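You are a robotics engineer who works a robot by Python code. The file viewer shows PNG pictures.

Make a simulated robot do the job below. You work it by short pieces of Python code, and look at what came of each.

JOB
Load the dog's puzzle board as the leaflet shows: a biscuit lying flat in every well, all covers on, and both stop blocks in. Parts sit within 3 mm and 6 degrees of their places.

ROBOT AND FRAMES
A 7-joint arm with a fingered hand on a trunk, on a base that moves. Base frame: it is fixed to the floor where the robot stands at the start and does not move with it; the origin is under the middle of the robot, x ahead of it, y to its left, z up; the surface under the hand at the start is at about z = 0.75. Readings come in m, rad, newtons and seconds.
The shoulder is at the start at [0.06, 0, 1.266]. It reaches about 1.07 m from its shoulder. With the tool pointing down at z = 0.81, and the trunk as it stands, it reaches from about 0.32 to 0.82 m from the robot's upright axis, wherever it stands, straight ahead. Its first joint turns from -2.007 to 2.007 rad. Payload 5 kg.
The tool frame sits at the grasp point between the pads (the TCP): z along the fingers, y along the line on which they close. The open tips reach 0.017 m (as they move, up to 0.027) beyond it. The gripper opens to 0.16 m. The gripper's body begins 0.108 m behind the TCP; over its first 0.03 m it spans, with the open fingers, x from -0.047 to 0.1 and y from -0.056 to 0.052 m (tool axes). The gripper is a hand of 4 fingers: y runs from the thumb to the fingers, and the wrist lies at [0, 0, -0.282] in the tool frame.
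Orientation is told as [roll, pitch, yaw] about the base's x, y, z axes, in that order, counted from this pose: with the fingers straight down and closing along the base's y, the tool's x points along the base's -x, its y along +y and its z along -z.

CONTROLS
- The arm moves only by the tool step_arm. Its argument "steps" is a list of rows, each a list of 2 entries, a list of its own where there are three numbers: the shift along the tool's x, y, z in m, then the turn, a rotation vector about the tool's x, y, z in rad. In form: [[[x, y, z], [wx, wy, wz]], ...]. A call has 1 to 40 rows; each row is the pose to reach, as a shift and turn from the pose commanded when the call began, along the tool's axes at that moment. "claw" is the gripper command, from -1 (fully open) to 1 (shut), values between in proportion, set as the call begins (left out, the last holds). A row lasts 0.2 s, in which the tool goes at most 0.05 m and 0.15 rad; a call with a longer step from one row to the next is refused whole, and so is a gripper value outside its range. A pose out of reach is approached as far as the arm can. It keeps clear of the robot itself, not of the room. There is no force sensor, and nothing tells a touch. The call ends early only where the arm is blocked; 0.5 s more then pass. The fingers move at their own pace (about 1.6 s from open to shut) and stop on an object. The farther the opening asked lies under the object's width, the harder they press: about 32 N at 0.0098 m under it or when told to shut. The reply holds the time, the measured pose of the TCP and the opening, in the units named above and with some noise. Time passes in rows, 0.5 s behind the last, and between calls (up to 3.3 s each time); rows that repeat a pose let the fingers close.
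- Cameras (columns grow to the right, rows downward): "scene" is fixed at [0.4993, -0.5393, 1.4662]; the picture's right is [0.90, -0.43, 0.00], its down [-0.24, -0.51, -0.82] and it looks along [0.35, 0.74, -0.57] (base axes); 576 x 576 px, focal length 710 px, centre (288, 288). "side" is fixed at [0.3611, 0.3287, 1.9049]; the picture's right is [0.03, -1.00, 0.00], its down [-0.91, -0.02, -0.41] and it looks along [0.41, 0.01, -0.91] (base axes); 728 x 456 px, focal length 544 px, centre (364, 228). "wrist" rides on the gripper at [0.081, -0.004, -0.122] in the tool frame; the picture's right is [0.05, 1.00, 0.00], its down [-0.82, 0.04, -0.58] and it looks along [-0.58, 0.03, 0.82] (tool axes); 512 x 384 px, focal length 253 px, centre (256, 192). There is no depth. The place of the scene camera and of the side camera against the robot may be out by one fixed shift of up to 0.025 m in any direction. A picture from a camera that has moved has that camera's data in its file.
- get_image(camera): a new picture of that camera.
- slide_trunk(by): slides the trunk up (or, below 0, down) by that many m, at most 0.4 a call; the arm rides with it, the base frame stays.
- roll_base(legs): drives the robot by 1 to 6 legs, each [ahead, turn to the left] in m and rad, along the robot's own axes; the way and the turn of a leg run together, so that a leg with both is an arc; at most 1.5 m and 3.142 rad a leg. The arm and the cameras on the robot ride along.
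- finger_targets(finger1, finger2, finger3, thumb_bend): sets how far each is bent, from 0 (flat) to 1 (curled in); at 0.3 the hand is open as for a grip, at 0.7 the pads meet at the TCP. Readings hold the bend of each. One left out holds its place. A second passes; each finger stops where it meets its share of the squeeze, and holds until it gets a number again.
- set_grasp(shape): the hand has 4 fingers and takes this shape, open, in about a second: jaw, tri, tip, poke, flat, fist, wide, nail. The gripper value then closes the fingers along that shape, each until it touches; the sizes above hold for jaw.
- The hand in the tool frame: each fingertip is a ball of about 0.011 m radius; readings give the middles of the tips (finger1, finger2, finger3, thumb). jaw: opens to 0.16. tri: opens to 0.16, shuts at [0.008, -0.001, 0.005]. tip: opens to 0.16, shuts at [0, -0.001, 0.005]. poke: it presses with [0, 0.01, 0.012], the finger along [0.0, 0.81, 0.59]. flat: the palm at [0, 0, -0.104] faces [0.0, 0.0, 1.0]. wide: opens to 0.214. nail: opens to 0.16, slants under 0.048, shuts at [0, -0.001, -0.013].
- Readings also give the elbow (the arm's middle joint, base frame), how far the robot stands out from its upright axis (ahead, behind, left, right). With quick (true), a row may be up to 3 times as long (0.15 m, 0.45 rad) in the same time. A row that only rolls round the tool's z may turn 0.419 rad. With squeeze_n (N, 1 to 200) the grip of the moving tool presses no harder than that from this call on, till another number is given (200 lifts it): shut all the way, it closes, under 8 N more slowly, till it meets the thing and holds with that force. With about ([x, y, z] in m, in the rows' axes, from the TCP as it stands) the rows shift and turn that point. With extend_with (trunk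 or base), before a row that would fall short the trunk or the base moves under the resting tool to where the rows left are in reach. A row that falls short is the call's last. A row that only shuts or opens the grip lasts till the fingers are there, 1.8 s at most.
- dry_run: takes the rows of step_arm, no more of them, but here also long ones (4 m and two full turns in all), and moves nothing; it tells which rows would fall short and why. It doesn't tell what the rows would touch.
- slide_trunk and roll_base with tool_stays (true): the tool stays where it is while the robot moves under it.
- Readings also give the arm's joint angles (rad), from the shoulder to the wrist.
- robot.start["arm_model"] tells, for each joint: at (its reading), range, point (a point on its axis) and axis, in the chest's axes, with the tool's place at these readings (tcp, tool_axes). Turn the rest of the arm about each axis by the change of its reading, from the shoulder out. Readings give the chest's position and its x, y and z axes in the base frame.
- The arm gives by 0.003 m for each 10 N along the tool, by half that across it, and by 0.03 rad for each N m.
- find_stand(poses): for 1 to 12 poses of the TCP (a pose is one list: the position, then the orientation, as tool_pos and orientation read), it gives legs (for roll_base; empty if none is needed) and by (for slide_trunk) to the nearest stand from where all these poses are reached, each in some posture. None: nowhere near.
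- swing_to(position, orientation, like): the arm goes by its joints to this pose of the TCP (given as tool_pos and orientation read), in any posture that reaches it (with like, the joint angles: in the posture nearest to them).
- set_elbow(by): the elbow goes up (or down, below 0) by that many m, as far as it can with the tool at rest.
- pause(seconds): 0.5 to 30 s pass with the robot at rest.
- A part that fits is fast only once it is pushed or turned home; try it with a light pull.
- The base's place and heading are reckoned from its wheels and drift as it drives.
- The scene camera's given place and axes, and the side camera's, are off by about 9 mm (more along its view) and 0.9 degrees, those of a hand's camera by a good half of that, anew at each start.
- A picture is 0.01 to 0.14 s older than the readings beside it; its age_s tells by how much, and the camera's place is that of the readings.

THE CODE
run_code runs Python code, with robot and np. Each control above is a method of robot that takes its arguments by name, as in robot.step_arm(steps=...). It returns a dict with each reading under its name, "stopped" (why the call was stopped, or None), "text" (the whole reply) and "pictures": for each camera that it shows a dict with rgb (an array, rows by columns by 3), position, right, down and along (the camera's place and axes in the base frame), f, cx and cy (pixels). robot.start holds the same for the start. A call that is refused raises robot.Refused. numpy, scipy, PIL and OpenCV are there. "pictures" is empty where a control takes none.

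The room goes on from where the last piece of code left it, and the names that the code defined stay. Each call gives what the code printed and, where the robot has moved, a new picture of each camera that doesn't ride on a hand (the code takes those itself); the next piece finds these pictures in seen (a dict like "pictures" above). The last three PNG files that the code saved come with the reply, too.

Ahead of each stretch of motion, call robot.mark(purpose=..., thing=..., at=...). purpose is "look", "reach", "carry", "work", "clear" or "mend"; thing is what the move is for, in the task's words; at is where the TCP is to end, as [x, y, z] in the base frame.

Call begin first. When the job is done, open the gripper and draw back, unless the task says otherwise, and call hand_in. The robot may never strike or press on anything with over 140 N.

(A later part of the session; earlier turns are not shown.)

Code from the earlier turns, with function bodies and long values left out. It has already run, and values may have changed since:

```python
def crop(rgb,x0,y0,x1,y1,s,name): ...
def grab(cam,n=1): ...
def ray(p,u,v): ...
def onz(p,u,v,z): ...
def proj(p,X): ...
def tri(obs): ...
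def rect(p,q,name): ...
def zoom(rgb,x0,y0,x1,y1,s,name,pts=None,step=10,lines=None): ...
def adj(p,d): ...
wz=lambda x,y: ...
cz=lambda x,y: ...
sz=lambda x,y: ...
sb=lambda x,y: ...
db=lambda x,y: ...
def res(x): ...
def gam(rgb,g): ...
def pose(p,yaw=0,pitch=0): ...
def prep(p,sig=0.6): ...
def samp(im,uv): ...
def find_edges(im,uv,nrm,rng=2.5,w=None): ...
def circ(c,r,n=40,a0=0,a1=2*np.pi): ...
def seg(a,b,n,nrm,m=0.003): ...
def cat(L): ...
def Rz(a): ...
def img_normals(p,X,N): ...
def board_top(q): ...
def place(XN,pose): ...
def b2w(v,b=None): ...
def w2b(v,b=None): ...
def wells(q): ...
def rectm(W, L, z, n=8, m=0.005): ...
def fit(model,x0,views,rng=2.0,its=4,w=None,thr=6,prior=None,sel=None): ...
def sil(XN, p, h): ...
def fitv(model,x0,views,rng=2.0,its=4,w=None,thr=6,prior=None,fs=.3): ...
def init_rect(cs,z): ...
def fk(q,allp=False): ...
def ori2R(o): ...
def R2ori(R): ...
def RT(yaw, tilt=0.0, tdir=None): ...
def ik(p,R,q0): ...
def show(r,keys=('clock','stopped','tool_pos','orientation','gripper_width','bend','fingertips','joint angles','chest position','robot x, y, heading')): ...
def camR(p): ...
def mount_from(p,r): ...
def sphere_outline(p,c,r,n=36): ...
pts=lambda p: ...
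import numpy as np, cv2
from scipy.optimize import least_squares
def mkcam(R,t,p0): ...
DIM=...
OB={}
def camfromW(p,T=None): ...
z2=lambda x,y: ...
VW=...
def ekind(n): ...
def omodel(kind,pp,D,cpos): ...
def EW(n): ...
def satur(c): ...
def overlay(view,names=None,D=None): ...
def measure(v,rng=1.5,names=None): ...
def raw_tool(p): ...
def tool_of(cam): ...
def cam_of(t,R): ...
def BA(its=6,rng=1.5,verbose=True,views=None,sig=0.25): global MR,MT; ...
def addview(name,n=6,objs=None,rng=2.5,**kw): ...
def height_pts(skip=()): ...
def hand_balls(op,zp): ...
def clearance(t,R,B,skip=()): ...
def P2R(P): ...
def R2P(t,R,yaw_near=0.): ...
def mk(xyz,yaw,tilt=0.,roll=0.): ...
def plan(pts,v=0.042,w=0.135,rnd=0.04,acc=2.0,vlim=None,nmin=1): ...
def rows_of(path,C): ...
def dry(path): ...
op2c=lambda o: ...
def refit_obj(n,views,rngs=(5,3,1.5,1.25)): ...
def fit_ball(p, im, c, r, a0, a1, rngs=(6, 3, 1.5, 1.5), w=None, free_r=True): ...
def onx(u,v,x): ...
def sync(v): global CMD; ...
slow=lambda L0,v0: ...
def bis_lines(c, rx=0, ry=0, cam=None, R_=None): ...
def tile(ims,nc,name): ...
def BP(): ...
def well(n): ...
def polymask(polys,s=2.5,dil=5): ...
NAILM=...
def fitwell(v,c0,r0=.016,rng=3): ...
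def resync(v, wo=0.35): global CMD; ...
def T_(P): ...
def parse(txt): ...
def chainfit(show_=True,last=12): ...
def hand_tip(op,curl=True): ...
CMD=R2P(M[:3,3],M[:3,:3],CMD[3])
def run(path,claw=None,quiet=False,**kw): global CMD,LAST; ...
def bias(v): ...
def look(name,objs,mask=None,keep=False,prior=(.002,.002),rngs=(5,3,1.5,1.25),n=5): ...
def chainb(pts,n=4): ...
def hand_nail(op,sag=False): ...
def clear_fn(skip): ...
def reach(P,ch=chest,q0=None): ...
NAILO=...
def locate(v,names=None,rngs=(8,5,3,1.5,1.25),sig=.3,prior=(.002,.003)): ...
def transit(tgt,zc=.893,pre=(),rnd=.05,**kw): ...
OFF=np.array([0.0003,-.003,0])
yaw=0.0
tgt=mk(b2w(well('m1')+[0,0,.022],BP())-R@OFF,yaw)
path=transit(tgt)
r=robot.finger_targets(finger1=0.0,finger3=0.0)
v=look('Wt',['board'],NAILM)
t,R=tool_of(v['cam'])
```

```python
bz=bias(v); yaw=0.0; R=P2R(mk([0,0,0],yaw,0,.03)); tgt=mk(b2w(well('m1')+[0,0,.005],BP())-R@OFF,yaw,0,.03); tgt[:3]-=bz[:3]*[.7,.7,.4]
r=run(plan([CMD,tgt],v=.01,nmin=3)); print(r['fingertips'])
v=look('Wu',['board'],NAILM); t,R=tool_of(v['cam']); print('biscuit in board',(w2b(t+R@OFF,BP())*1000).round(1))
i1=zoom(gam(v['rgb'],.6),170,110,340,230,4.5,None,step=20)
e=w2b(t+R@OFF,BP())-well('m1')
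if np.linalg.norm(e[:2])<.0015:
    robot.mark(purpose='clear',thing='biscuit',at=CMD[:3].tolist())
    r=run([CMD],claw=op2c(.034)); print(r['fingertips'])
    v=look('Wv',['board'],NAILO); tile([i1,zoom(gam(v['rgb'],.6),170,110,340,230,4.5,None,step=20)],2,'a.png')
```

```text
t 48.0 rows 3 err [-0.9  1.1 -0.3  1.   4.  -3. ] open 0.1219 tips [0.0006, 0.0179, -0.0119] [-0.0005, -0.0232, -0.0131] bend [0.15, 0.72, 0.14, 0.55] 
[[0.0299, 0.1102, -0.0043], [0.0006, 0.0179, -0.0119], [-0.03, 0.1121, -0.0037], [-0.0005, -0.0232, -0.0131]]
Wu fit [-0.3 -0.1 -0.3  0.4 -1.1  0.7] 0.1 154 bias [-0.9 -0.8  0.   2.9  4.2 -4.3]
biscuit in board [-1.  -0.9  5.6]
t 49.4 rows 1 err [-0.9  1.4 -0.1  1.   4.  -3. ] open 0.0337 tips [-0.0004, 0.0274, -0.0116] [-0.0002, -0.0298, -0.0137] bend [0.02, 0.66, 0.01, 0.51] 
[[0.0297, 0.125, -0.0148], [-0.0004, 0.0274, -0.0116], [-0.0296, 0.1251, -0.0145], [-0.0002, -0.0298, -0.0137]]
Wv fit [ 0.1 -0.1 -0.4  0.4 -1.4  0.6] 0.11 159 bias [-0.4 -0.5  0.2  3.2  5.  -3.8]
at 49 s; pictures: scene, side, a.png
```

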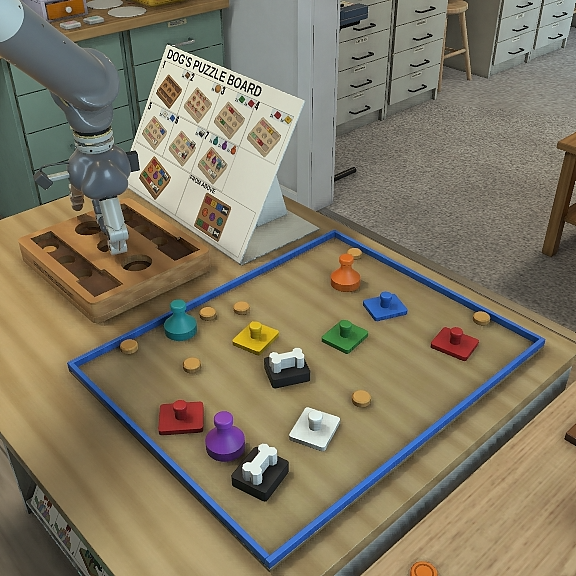

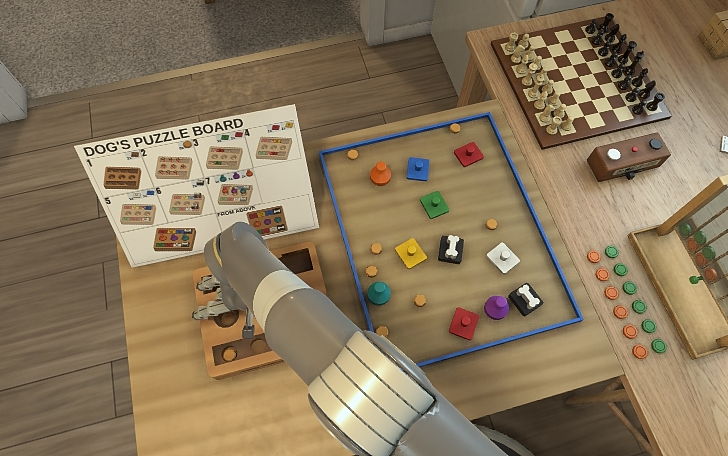

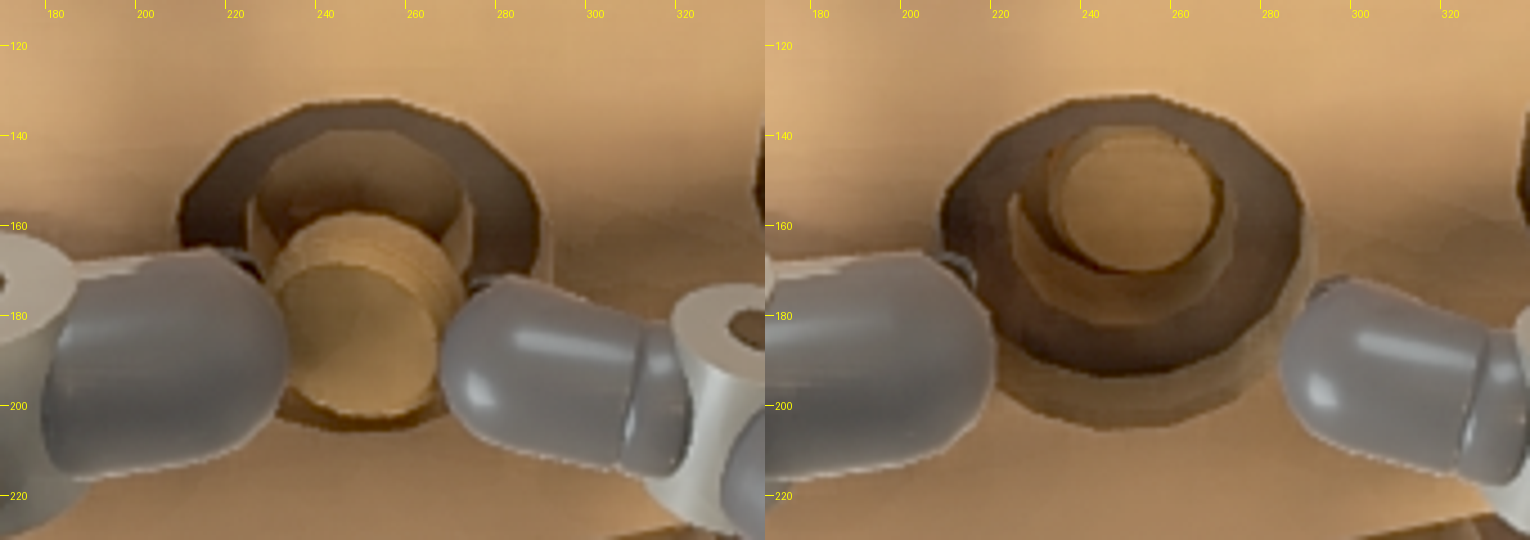

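```python
def path_clear(path,B,skip=(),start=None):
    f=clear_fn(skip); pts=np.vstack([[CMD if start is None else start],path]); best=(1,None,0)
    for i,(a,b) in enumerate(zip(pts[:-1],pts[1:])):
        for s in(.25,.5,.75,1):
            P=a+(b-a)*s; d,n=f(P[:3],P2R(P),B)
            if d<best[0]: best=(round(float(d),4),str(n),i)
    return best
def lift_first(h=.02): a=CMD.copy(); a[2]+=h; return a
def go_path(tgt,zc=.885,up=.025,down=.02,rnd=.045,end=.005,**kw):
    s=CMD; d=tgt-s; L=np.linalg.norm(d[:2]); k=min(.3,.035/L)
    a=s+d*k; a[2]=max(zc,s[2]); b=tgt-d*k; b[2]=max(zc,tgt[2])
    a0=s.copy(); a0[2]+=up; b0=tgt.copy(); b0[2]+=down
    pts=[s]+([a0] if a0[2]<a[2]-.005 and up else [])+[a,b]+([b0] if b0[2]<b[2]-.005 and down else [])+[tgt]
    return plan(pts,rnd=rnd,vlim=slow(.003,end),**kw)
def bis_pose(n,yaw,tilt=0,roll=0,dz=-.0005,dy=.001,dx=0):
    p=OB[n]['p']; P=mk([0,0,0],yaw,tilt,roll); R=P2R(P)
    P[:3]=np.array([p[0],p[1],DIM['zt']+dz])+Rz(yaw)@[dx,dy,0]; return P
def live(): return [o for o in OB if not OB[o].get('gone')]
def reach_biscuit(n,yaw,h=.035,op=.034,**kw):
    g=bis_pose(n,yaw,**kw); tgt=g.copy(); tgt[2]+=h
    path=go_path(tgt); print('rows',len(path),path_clear(path[2:],hand_nail(op),start=path[1]),dry(path).split('\n')[0])
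    return path,g
def check_target(n,mask,name='Wx'):
    v=look(name,[o for o in live() if o!=n],mask); p0=OB[n]['p'].copy(); OB[n+'_']=dict(OB[n]); e=refit_obj(n+'_',[v]); p1=OB.pop(n+'_')['p']
    print(n,'seen off by',((p1-p0)*1000).round(1),e); return v,p1
path,g=reach_biscuit('b4',-.9)
robot.mark(purpose='reach',thing='biscuit',at=g[:3].tolist())
r=run(path)
v,p1=check_target('b4',NAILO)
zoom(v['rgb'],0,0,512,384,2.5,'a.png',pts=overlay(v,live()),step=50)
```

```text
rows 16 (0.0282, 'b4', 13) every row is in reach
t 53.1 rows 16 err [-1.  -0.9  1.4  3.  -0.  -2. ] open 0.0337 tips [-0.0004, 0.0274, -0.0116] [-0.0002, -0.0298, -0.0137] bend [0.01, 0.66, 0.01, 0.51] 
Wx fit [ 0.8  0.1 -1.1 -1.9 -0.3  0.1] 0.14 60 bias [-0.3 -0.3  0.7  3.8  1.9 -5.4]
b4 seen off by [-0.   1.5 38.7] (np.float64(0.11452664884214148), 16)
at 53 s; pictures: scene, side, a.png
```

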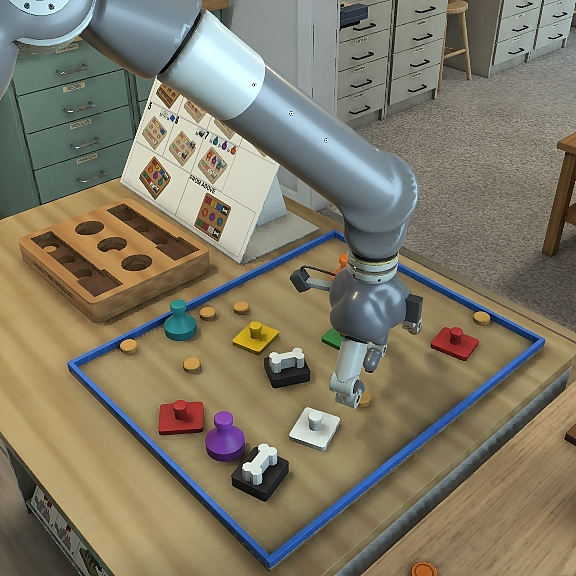

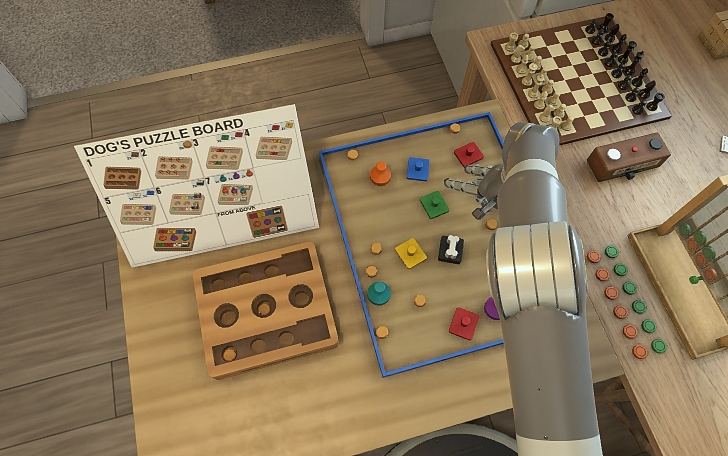

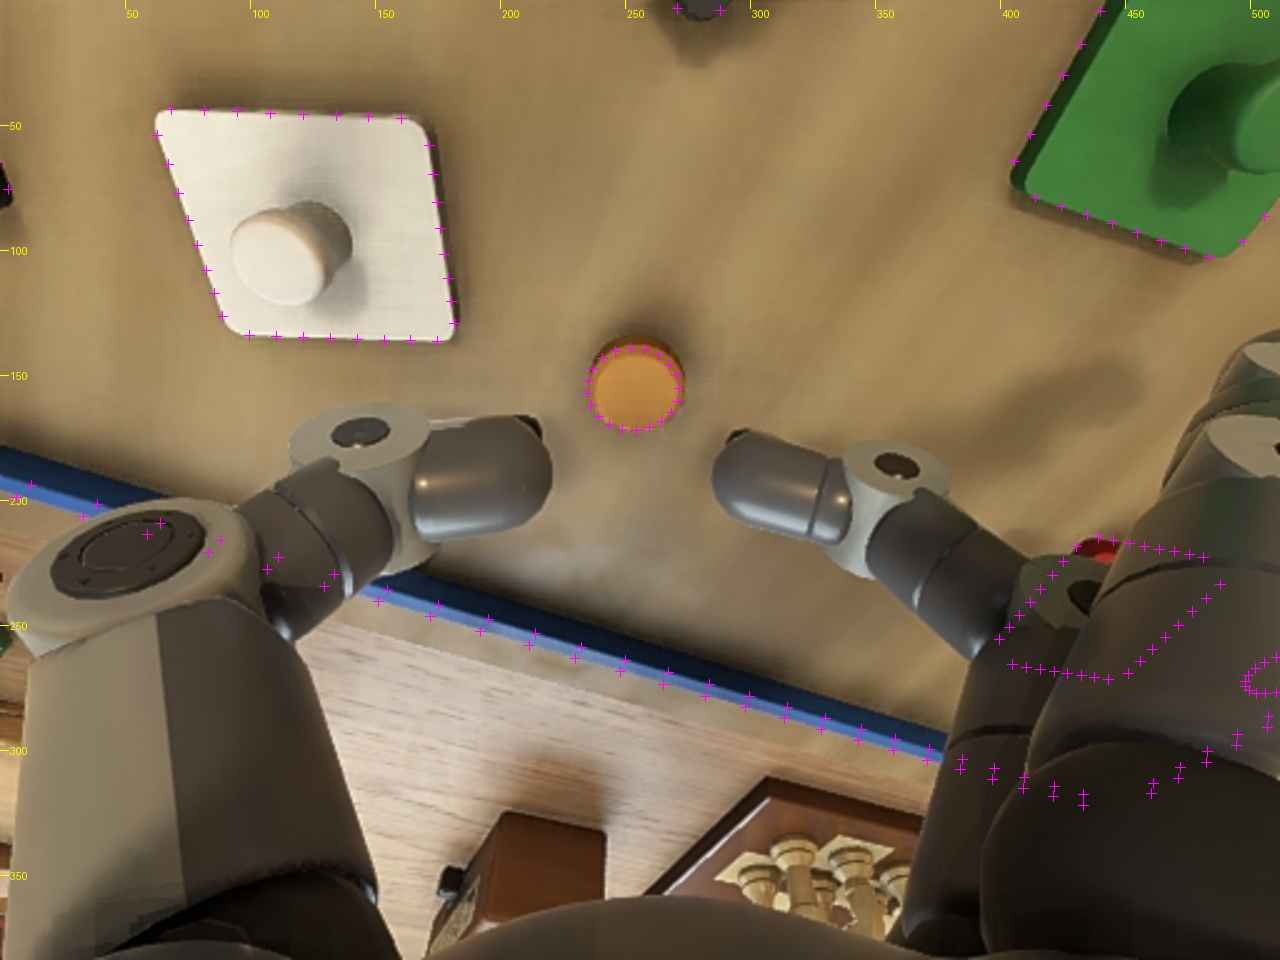

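```python
def descend(g,bz,k=.6):
    tgt=g.copy(); tgt[:3]-=bz[:3]*k; mid=tgt.copy(); mid[2]+=.015
    return run(plan([CMD,mid,tgt],v=.02,rnd=.01,vlim=slow(.003,.004)))
def well_pose(w,yaw,h,tilt=0,roll=0,off=None):
    P=mk([0,0,0],yaw,tilt,roll); P[:3]=b2w(well(w)+[0,0,h],BP())-P2R(P)@(OFF if off is None else off); return P
def grip_and_carry(n,tgt,sq=6,zc=.893):
    OB[n]['gone']=True
    s=CMD.copy(); pre=np.array([s+[0,0,z_,0,0,0] for z_ in(0,.004)]); d=tgt-s; L=np.linalg.norm(d[:2]); k=min(.3,.035/L)
    a0=s.copy(); a0[2]+=.06; a=s+d*k; a[2]=zc; b=tgt-d*k; b[2]=zc; b0=tgt.copy(); b0[2]+=.015
    pp=plan([pre[-1],a0,a,b,b0,tgt],rnd=.04,vlim=lambda P,x,L:.009 if x<.016 else(.005 if L-x<.003 else 1))
    path=np.vstack([pre,pp]); print('rows',len(path),path_clear(path[5:-3],hand_nail(.018)+[(np.array([x,.097,.004]),.011) for x in(-.03,.03)],start=path[4]),dry(path).split('\n')[0])
    robot.mark(purpose='carry',thing='biscuit',at=tgt[:3].tolist())
    return run(path,claw=1,squeeze_n=sq)
def held_pic(v): return zoom(gam(v['rgb'],.6),170,100,340,230,4.5,None,step=20)
r=descend(g,bias(v))
v=look('Wx',live(),NAILO); t,R=tool_of(v['cam']); e=R.T@(np.r_[OB['b4']['p'][:2],DIM['zt']]-t); print('biscuit in tool',e)
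i1=held_pic(v)
assert abs(e[0])<.002 and abs(e[1]+.001)<.003 and e[2]<.0015
r=grip_and_carry('b4',well_pose('f2',0.0,.024,0,.05))
v=look('Wy',['board'],NAILM,keep=True); t,R=tool_of(v['cam']); print('biscuit vs well',((w2b(t+R@OFF,BP())-well('f2'))*1000).round(1)); print(r['fingertips'])
tile([i1,held_pic(v)],2,'a.png'); zoom(gam(v['rgb'],.8),0,0,512,384,2,'b.png',pts=overlay(v),step=50)
```

```text
t 54.2 rows 4 err [ 0.1  0.7  0.3  3.  -1.  -2. ] open 0.0337 tips [-0.0004, 0.0274, -0.0116] [-0.0002, -0.0298, -0.0137] bend [0.01, 0.66, 0.01, 0.51] 
Wx fit [-0.1  3.3  1.1 -2.4 -1.3 -0.3] 0.2 63 bias [-0.1  0.3  0.4  4.9  2.6 -4.9]
biscuit in tool [-0.00031218 -0.00132417 -0.00051936]
rows 19 (0.0354, 'green', 0) every row is in reach
t 58.9 rows 19 err [-1.4  0.5  0.4 -3.   6.   3. ] open 0.0161 tips [-0.0002, 0.0173, -0.0122] [0.0004, -0.0243, -0.0131] bend [0.27, 0.72, 0.24, 0.55] 
Wy fit [-0.3 -0.6 -0.3 -0.4  0.1 -0.4] 0.13 122 bias [-1.1 -0.3  0.1 -0.4  5.8  0.6]
biscuit vs well [-1.2  0.1 24.1]
[[0.0297, 0.0952, 0.0045], [-0.0002, 0.0173, -0.0122], [-0.0298, 0.0977, 0.003], [0.0004, -0.0243, -0.0131]]
at 59 s; pictures: scene, side, a.png, b.png
```

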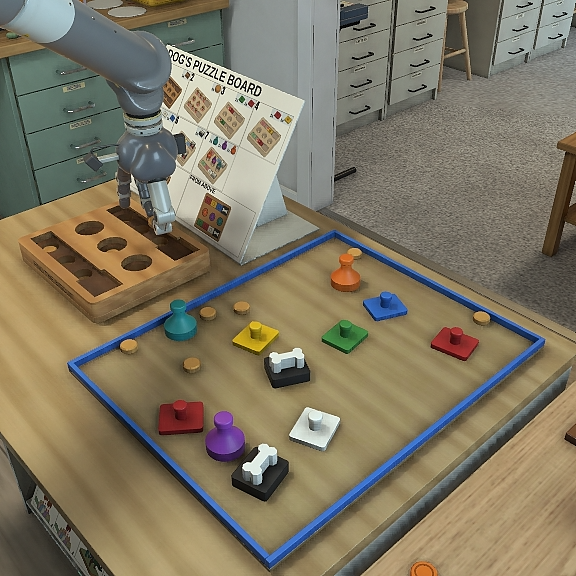

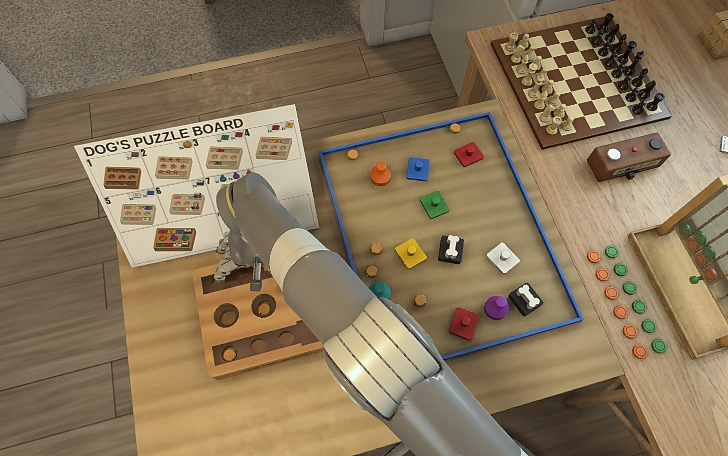

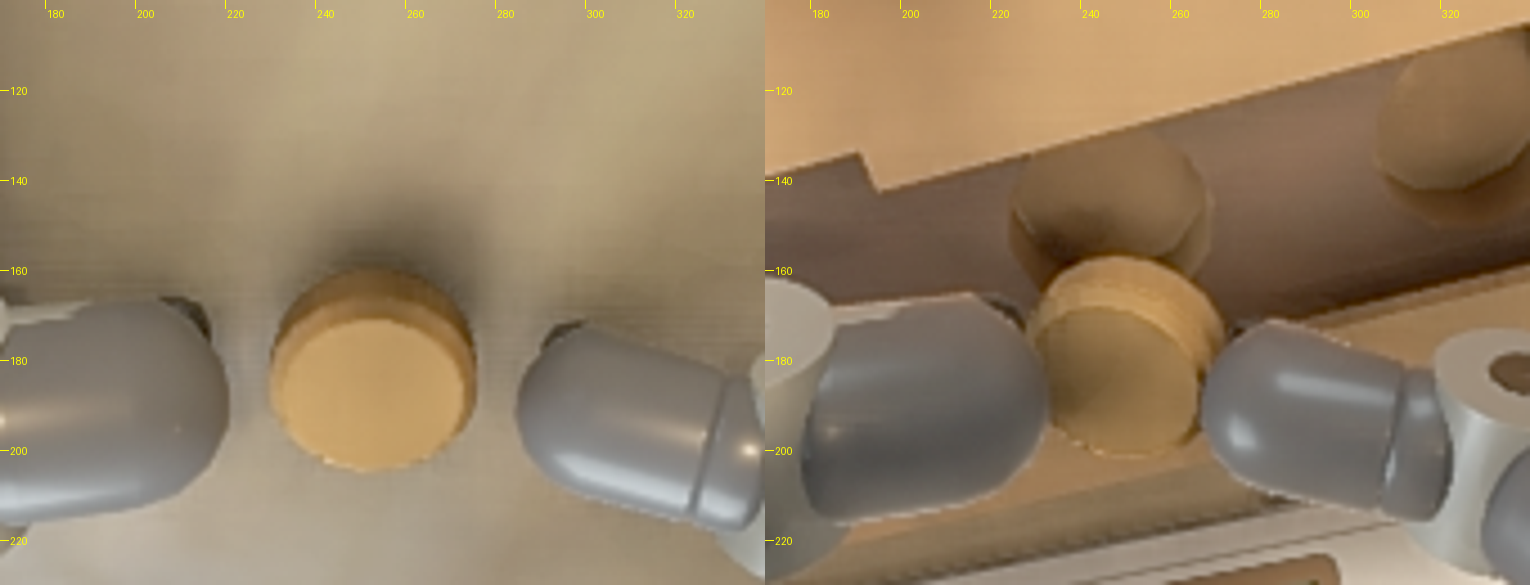

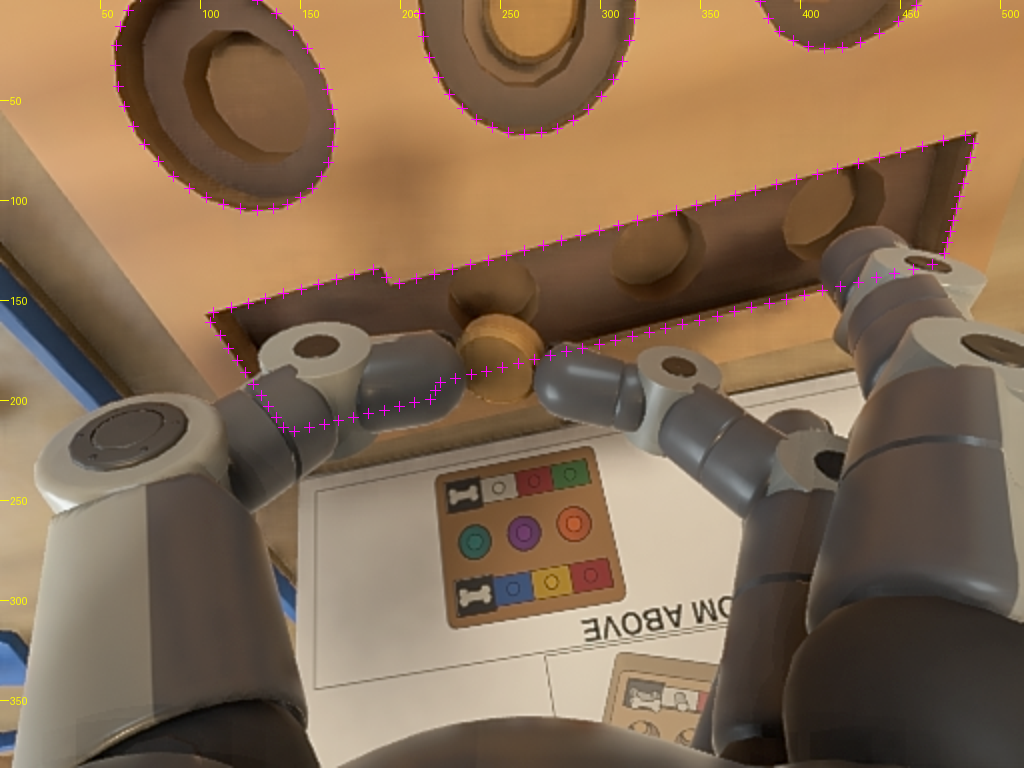

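```python
def put_biscuit(w,v,yaw,h,tilt=0,roll=0,off=None):
    off=OFF if off is None else off
    bz=bias(v); tgt=well_pose(w,yaw,h,tilt,roll,off); tgt[:3]-=bz[:3]*[.8,.8,.5]
    robot.mark(purpose='carry',thing='biscuit',at=tgt[:3].tolist())
    mid=tgt.copy(); mid[2]+=.01
    r=run(plan([CMD,mid,tgt],v=.014,rnd=.008,nmin=3,vlim=slow(.002,.004)))
    v=look('Wy',['board'],NAILM); t,R=tool_of(v['cam']); e=w2b(t+R@off,BP())-well(w); print('biscuit vs well',(e*1000).round(1)); i1=held_pic(v)
    if np.linalg.norm(e[:2])>.0017: i1.save('a.png'); return v
    robot.mark(purpose='clear',thing='biscuit',at=CMD[:3].tolist())
    r=run([CMD],claw=op2c(.034)); v=look('Wy',['board'],NAILO); tile([i1,held_pic(v)],2,'a.png'); return v
VW['Wy2']=VW.pop('Wy')
v=put_biscuit('f2',v,0.0,.0025,0,.02)
```

```text
t 59.9 rows 3 err [-2.2  1.4  0.5  2.  -1.   1. ] open 0.0161 tips [-0.0002, 0.0173, -0.0122] [0.0004, -0.0243, -0.0131] bend [0.27, 0.72, 0.24, 0.55] 
Wy fit [ 0.7 -1.1  0.8  0.2 -0.4  1.3] 0.14 102 bias [-1.4  0.6  0.2  5.6 -1.6  0.3]
biscuit vs well [-0.2  0.9  2.6]
t 61.3 rows 1 err [-2.4  1.4  0.7  2.  -1.   1. ] open 0.0335 tips [0.0003, 0.0281, -0.0113] [0.0001, -0.0301, -0.0143] bend [0.02, 0.66, 0.02, 0.51] 
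Wy fit [ 1.  -1.1  0.5  0.7 -0.4  1.1] 0.16 105 bias [-1.2  0.7  0.1  5.6 -1.   1.5]
at 61 s; pictures: scene, side, a.png
```

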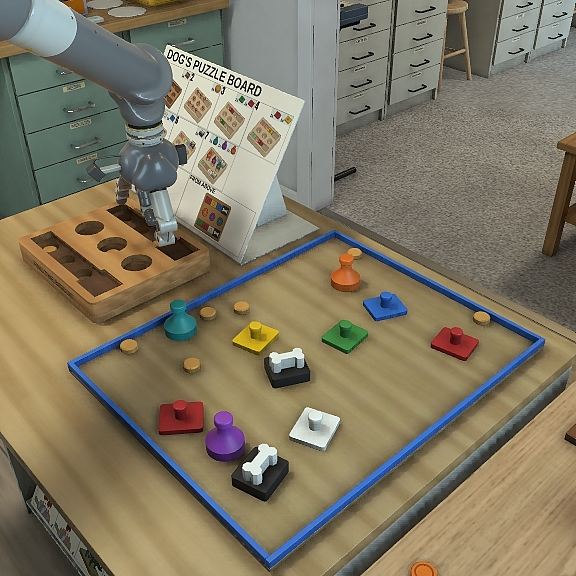

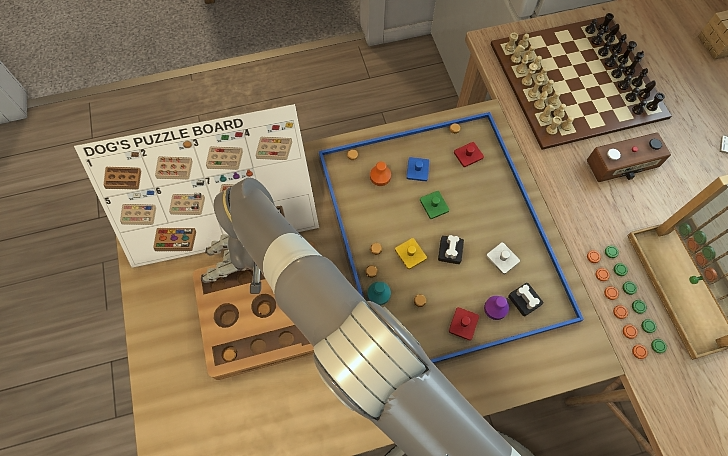

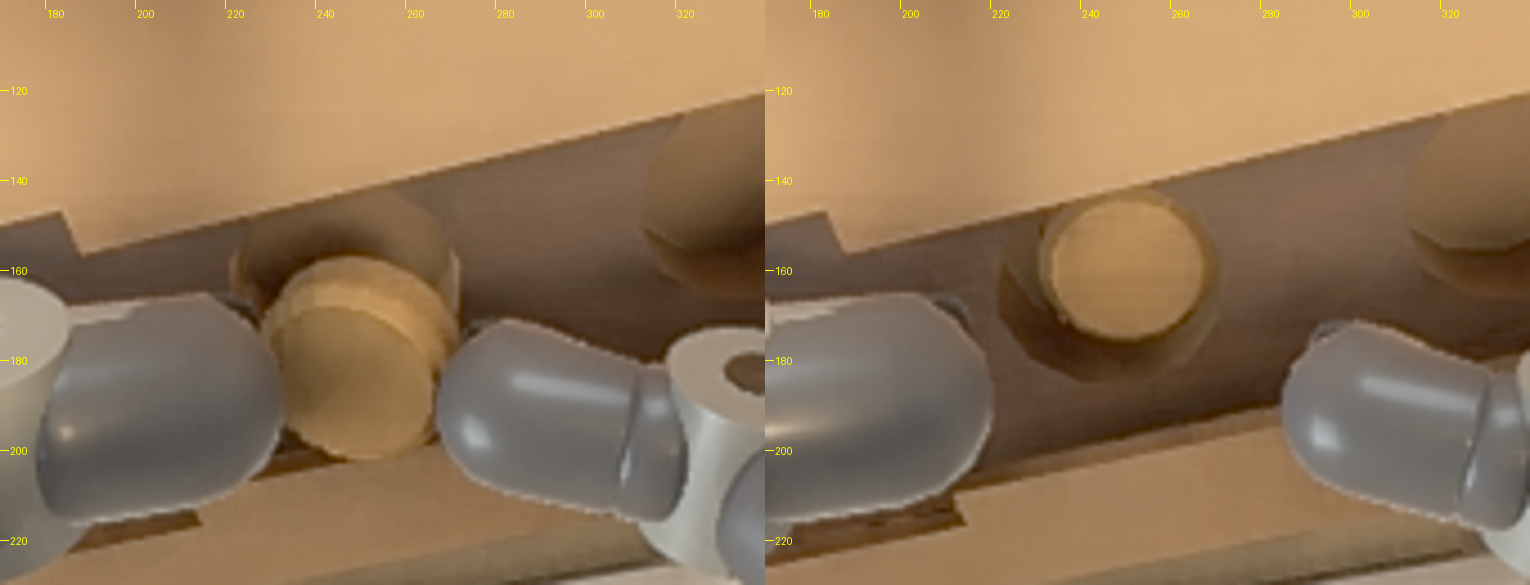

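```python
OFF=np.array([0.0003,-.0022,0])
def lowest(P,B):
    C=np.array([b[0] for b in B])@P2R(P).T+P[:3]; return C[:,2]-np.array([b[1] for b in B])-DIM['zt']
def search(n,skip,yaws,tilts=(0,),rolls=(0,),op=.032,top=8,dys=(.001,)):
    f=clear_fn((n,)+tuple(skip)); B=hand_nail(op); B2=hand_nail(.02); B3=hand_nail(.026,True); out=[]
    for yaw in yaws:
        best=None
        for tl in tilts:
            for ro in rolls:
              for dy in dys:
                P=bis_pose(n,yaw,tl,ro,dz=.0003+abs(tl)*.004+abs(ro)*.018,dy=dy,dx=.008*tl); R=P2R(P)
                c=min(f(P[:3],R,B),f(P[:3],R,B2)); lo=lowest(P,B); sp=lo[32:-1].min()
                sc=min(c[0],sp,.006)-.004*abs(tl)-.01*abs(ro)
                if best is None or sc>best[0]: best=(sc,yaw,tl,ro,dy,c[0],sp,f(P[:3],R,B3)[0],c[1])
        out.append(best)
    a=[o[0] for o in out]; loc=[i for i in range(len(a)) if (i==0 or a[i]>=a[i-1]) and (i==len(a)-1 or a[i]>a[i+1])]
    for i in sorted(sorted(loc,key=lambda i:-a[i])[:top]):
        o=out[i]; print(n,'yaw %.2f tilt %.2f roll %.2f dy %.1f clear %.1f spare-table %.1f sag %.1f %s'%(o[1],o[2],o[3],o[4]*1e3,o[5]*1e3,o[6]*1e3,o[7]*1e3,o[8]))
print(len(hand_nail(.03)))
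search('b6',(),np.arange(1.4,-1.5,-.05),(-.1,0,.1),(0,.03,.06),top=5)
search('b8',(),np.arange(2.0,-3.0,-.05),(-.1,0,.1),(0,.03,.06),top=6)
search('b7',('b6','b8'),np.arange(1.6,-2.2,-.04),(-.2,-.1,0,.1,.2),(-.0,.04,.08),op=.031,top=4,dys=(0,.001,.002))
search('b9',('b6','b7','b8'),np.arange(2.2,1.5,-.03),(-.2,-.1,0,.1,.2),(-.0,.04,.08),op=.031,top=3,dys=(0,.001,.002))
search('b9',('b6','b7','b8'),np.arange(-.8,-1.7,-.03),(-.2,-.1,0,.1,.2),(-.0,.04,.08),op=.031,top=3,dys=(0,.001,.002))
```

```text
55
b6 yaw 0.80 tilt 0.00 roll 0.03 dy 1.0 clear 6.2 spare-table 8.1 sag 6.2 board
b6 yaw 0.40 tilt -0.10 roll 0.03 dy 1.0 clear 4.8 spare-table 5.4 sag 5.3 tray
b6 yaw -0.45 tilt 0.10 roll 0.06 dy 1.0 clear 5.9 spare-table 9.6 sag -2.9 tray
b6 yaw -0.85 tilt 0.00 roll 0.06 dy 1.0 clear 6.1 spare-table 12.3 sag -0.5 leaflet
b6 yaw -1.20 tilt 0.00 roll 0.03 dy 1.0 clear 7.5 spare-table 8.1 sag 7.9 b7
b8 yaw 1.25 tilt -0.10 roll 0.06 dy 1.0 clear 5.8 spare-table 9.6 sag 5.8 tray
b8 yaw 1.10 tilt 0.10 roll 0.06 dy 1.0 clear 5.8 spare-table 9.6 sag 1.5 tray
b8 yaw -0.80 tilt -0.10 roll 0.06 dy 1.0 clear 7.4 spare-table 9.6 sag 0.5 yellow
b8 yaw -0.90 tilt 0.00 roll 0.06 dy 1.0 clear 4.9 spare-table 12.3 sag -2.8 b7
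b8 yaw -1.40 tilt 0.00 roll 0.06 dy 1.0 clear 6.3 spare-table 12.3 sag -0.8 yellow
b8 yaw -2.80 tilt 0.00 roll 0.03 dy 1.0 clear 6.3 spare-table 8.1 sag 6.3 purple
b7 yaw 1.20 tilt 0.00 roll 0.08 dy 0.0 clear 1.0 spare-table 15.1 sag -1.2 teal
b7 yaw 0.76 tilt 0.00 roll 0.04 dy 1.0 clear -6.3 spare-table 9.5 sag -6.3 board
b7 yaw -0.52 tilt -0.10 roll -0.00 dy 0.0 clear -0.5 spare-table 1.1 sag -0.3 tray
b7 yaw -2.00 tilt 0.00 roll -0.00 dy 2.0 clear -1.1 spare-table 3.8 sag 0.1 tray
b9 yaw 1.96 tilt 0.00 roll -0.00 dy 2.0 clear 2.5 spare-table 3.8 sag 2.7 tray
b9 yaw 1.87 tilt -0.20 roll 0.04 dy 2.0 clear 3.5 spare-table 3.9 sag 3.5 tray
b9 yaw 1.51 tilt 0.20 roll 0.04 dy 0.0 clear -1.1 spare-table 3.9 sag -0.5 tray
b9 yaw -1.10 tilt 0.20 roll 0.08 dy 2.0 clear 1.6 spare-table 9.5 sag -6.7 tray
b9 yaw -1.34 tilt -0.10 roll 0.08 dy 0.0 clear 2.2 spare-table 12.4 sag -0.3 teal
at 61 s; pictures: none, as the robot has not moved
```

```python
for uv in [db(500,175),db(140,650),db(650,922),db(1030,450)]: print(w2b(onz(VW['D0']['cam'],*uv,BP()[2]),BP()).round(4))
path,g=reach_biscuit('b6',.8,roll=.03,dz=0.0)
print(path_clear(path[:4],hand_nail(.034)))
robot.mark(purpose='reach',thing='biscuit',at=g[:3].tolist())
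r=run(path)
v,p1=check_target('b6',NAILO)
zoom(v['rgb'],0,0,512,384,2.5,'a.png',pts=overlay(v,live()),step=50)
```

```text
[0.1179 0.0042 0.    ]
[-0.0013  0.1322 -0.    ]
[-0.1173  0.0046  0.    ]
[-0.0105 -0.132   0.    ]
rows 9 (0.0083, 'board', 6) every row is in reach
(0.007, 'board', 0)
t 63.6 rows 9 err [-1.5  0.8  0.4  3.   1.   2. ] open 0.0335 tips [0.0003, 0.0281, -0.0113] [0.0007, -0.029, -0.0145] bend [0.01, 0.66, 0.01, 0.52] 
Wx fit [ 0.4  0.   0.5  0.  -0.5  1.3] 0.16 95 bias [0.  0.7 0.3 4.4 1.5 0.4]
b6 seen off by [-0.1 -0.2  0.3] (np.float64(0.22061544951291978), 22)
at 64 s; pictures: scene, side, a.png
```

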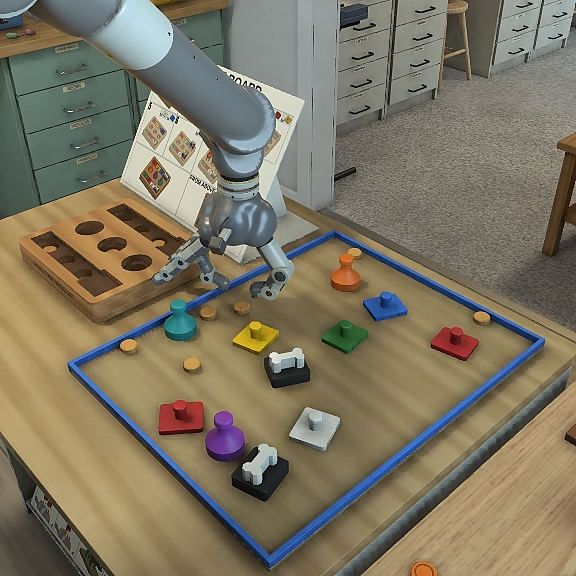

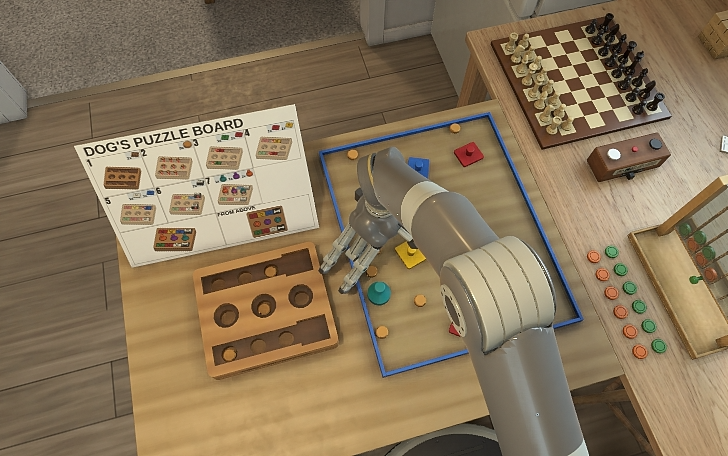

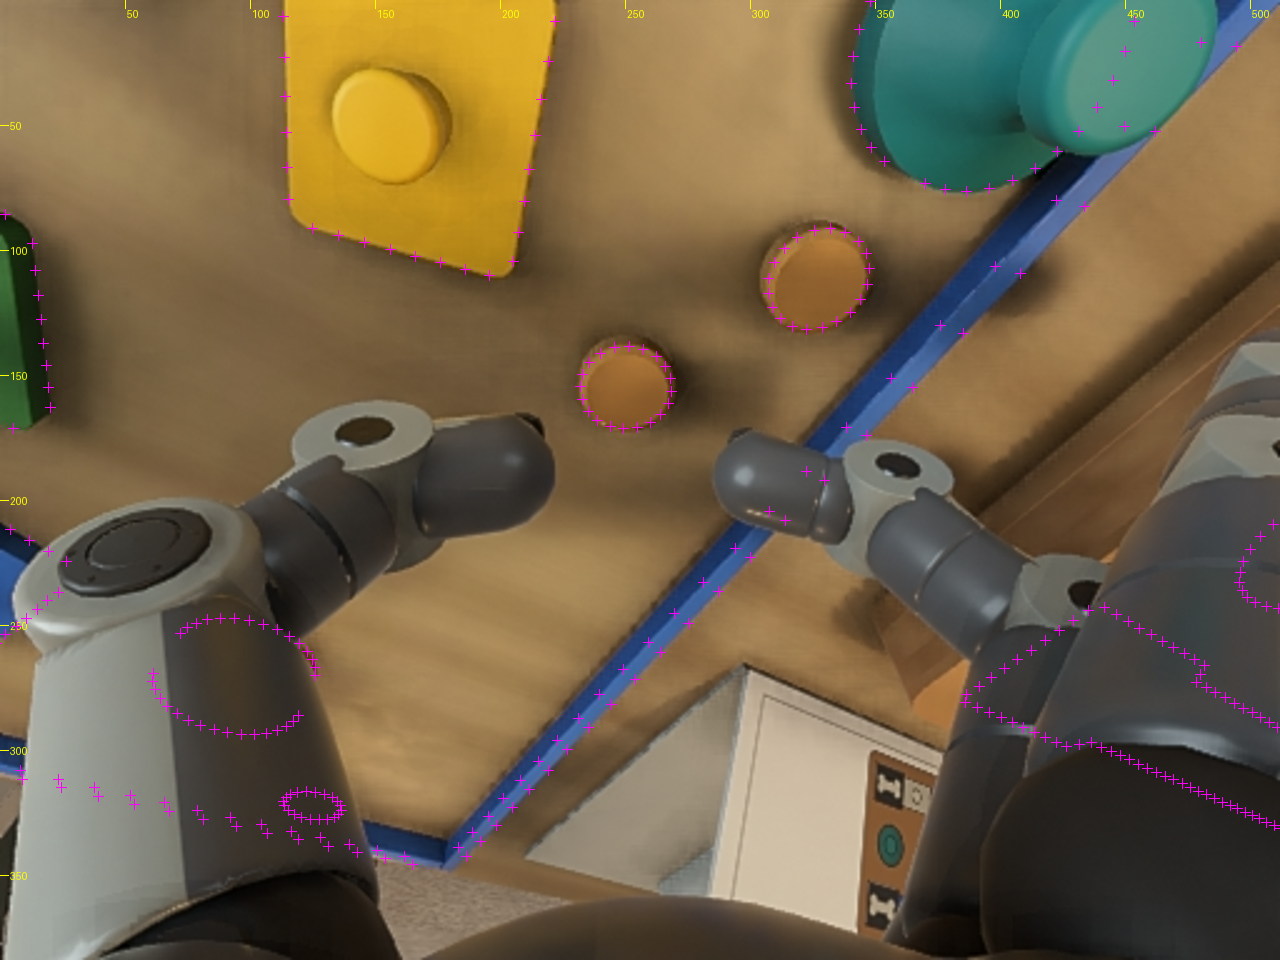

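```python
def pick_at(n,g,v):
    r=descend(g,bias(v))
    v=look('Wx',live(),NAILO); t,R=tool_of(v['cam']); e=R.T@(np.r_[OB[n]['p'][:2],DIM['zt']]-t); print('biscuit in tool',e.round(4)); return v,e
v,e=pick_at('b6',g,v); i1=held_pic(v); i1.save('a.png')
assert abs(e[0])<.002 and abs(e[1]+.001)<.003 and e[2]<.0018
r=grip_and_carry('b6',well_pose('f1',0.29,.022,0,.09),zc=.885)
v=look('Wy',['board'],NAILM); t,R=tool_of(v['cam']); print('biscuit vs well',((w2b(t+R@OFF,BP())-well('f1'))*1000).round(1)); print(r['fingertips'])
tile([i1,held_pic(v)],2,'a.png'); zoom(gam(v['rgb'],.8),0,0,512,384,2,'b.png',pts=overlay(v),step=50)
```

```text
t 64.9 rows 4 err [ 2.3 -2.5  6.7  1.  20.  46. ] open 0.0337 tips [0.0003, 0.0281, -0.0113] [0.0007, -0.029, -0.0145] bend [0.01, 0.66, 0.0, 0.52] 
Wx fit [ 0.9 -0.7 -0.9 -2.2  0.  -0.8] 0.23 98 bias [ 3.1 -3.1  6.   3.4 17.6 43.4]
biscuit in tool [-0.0003  0.0033  0.006 ]
Traceback (most recent call last):
  File "code53", line 6, in <module>
    assert abs(e[0])<.002 and abs(e[1]+.001)<.003 and e[2]<.0018
           ^^^^^^^^^^^^^^^^^^^^^^^^^^^^^^^^^^^^^^^^^^^^^^^^^^^^^
AssertionError
at 65 s; pictures: scene, side, a.png
```

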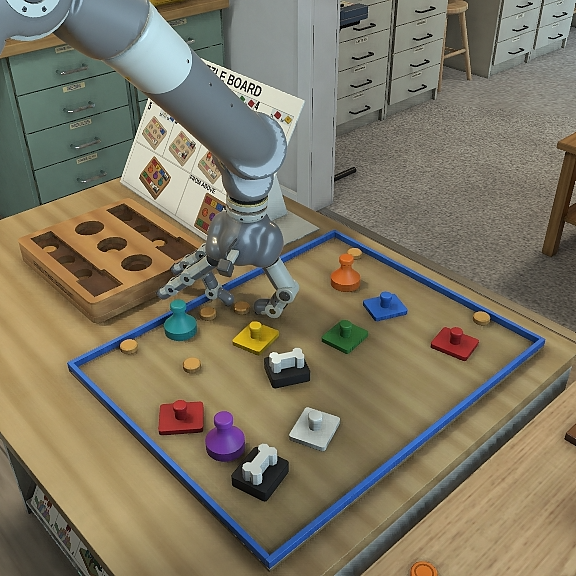

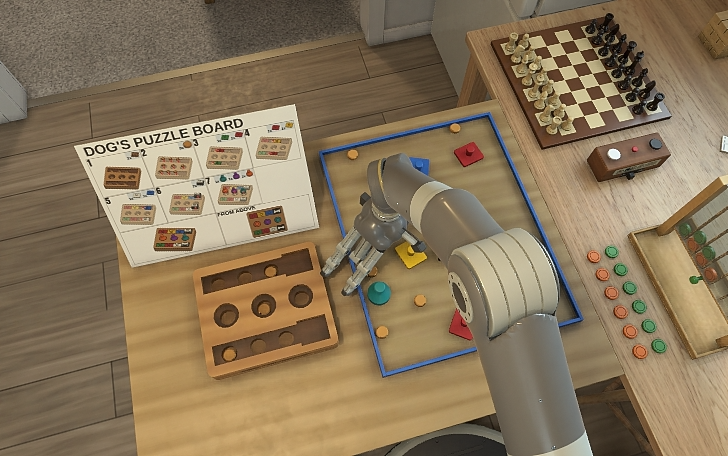

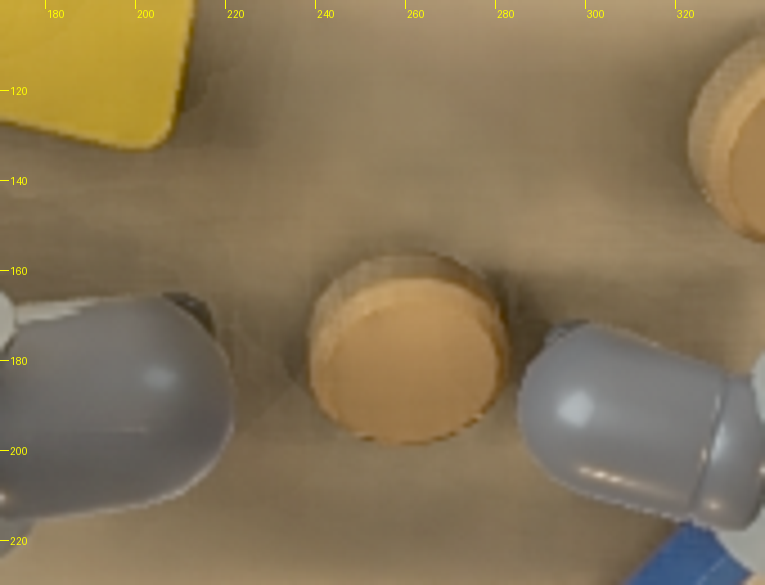

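```python
_hp=height_pts
def height_pts(skip=()):
    P,Ln=_hp(skip); z=DIM['zt']; Ps=[P];Ls=[Ln]
    for h in np.arange(.004,.05,.005):
        k=(P[:,2]>z+h+.003)&(Ln!='leaflet'); Q=P[k].copy(); Q[:,2]=z+h; Ps.append(Q); Ls.append(Ln[k])
    return np.vstack(Ps),np.concatenate(Ls)
f=clear_fn(('b6',)); print(f(g[:3],P2R(g),hand_nail(.034)))
Sx_=grab('scene',4); Dx_=grab('side',4)
def fixed_views(n=4):
    a,b=grab('scene',n),grab('side',n)
    return dict(cam=VW['S0']['cam'],im=prep(a),rgb=a['rgb']),dict(cam=VW['D0']['cam'],im=prep(b),rgb=b['rgb'])
def check_board():
    vs=fixed_views(); OB['board_']=dict(OB['board']); e=refit_obj('board_',vs,(3,1.5,1.25)); p=OB.pop('board_')['p']; print('board moved by',((p-OB['board']['p'])*1000).round(1),e); return p,vs
check_board()
search('b6',(),np.arange(1.5,-1.5,-.04),(-.1,0,.1),(0,.03,.06),top=6,op=.033)
search('b7',('b6','b8'),np.arange(1.6,-2.2,-.04),(-.2,-.1,0,.1,.2),(-.0,.04,.08),op=.031,top=4,dys=(0,.001,.002))
```

```text
(np.float64(-0.0023202754593406576), np.str_('board'))
board moved by [ 0.   0.  -0.1] (np.float64(0.06951441476435082), 610)
b6 yaw 0.98 tilt 0.00 roll 0.06 dy 1.0 clear 6.3 spare-table 12.3 sag -4.0 board
b6 yaw -0.18 tilt -0.10 roll 0.06 dy 1.0 clear -1.6 spare-table 9.6 sag -1.6 board
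b6 yaw -0.42 tilt 0.10 roll 0.06 dy 1.0 clear 5.7 spare-table 9.6 sag -2.7 yellow
b6 yaw -0.62 tilt 0.10 roll 0.06 dy 1.0 clear 4.6 spare-table 9.6 sag 3.8 leaflet
b6 yaw -0.86 tilt 0.00 roll 0.06 dy 1.0 clear 6.5 spare-table 12.3 sag -1.3 tray
b6 yaw -1.22 tilt 0.00 roll 0.03 dy 1.0 clear 6.7 spare-table 8.1 sag 7.3 b7
b7 yaw 1.24 tilt 0.00 roll 0.08 dy 0.0 clear 0.0 spare-table 15.1 sag -3.4 teal
b7 yaw -0.64 tilt -0.20 roll -0.00 dy 2.0 clear -2.4 spare-table -1.6 sag -8.8 teal
b7 yaw -0.80 tilt -0.20 roll -0.00 dy 2.0 clear -6.9 spare-table -1.6 sag -6.9 tray
b7 yaw -2.00 tilt 0.00 roll -0.00 dy 2.0 clear -1.1 spare-table 3.8 sag 0.1 tray
at 65 s; pictures: none, as the robot has not moved
```

```python
g=bis_pose('b6',.98,0,.06,dz=.0008); tgt=g.copy(); tgt[:3]-=np.array([0,.0005,.0003])
a=CMD.copy(); a[2]+=.014; a[3]+=.05; b=tgt.copy(); b[2]+=.014
path=plan([CMD,a,b,tgt],v=.016,w=.07,rnd=.008,vlim=slow(.003,.004)); print(len(path),path_clear(path[1:],hand_nail(.034),('b6',),start=path[0]))
robot.mark(purpose='mend',thing='biscuit',at=tgt[:3].tolist())
r=run(path)
v=look('Wx',live(),NAILO); t,R=tool_of(v['cam']); e=R.T@(np.r_[OB['b6']['p'][:2],DIM['zt']]-t); print('biscuit in tool',e.round(4))
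zoom(v['rgb'],0,0,512,384,2.5,'a.png',pts=overlay(v,live()),step=50)
```

```text
5 (-0.0003, 'board', 0)
t 66.3 rows 5 err [-1.3  0.5  3.1 -1.  -4.   1. ] open 0.0337 tips [0.0003, 0.0281, -0.0113] [0.0007, -0.029, -0.0145] bend [0.01, 0.66, 0.02, 0.52] 
Wx fit [-0.3 -0.8  0.7 -0.7 -0.6 -0.3] 0.19 82 bias [-0.   0.5  1.9 -0.  -2.4 -2. ]
biscuit in tool [-0.     -0.0012  0.0023]
at 66 s; pictures: scene, side, a.png
```

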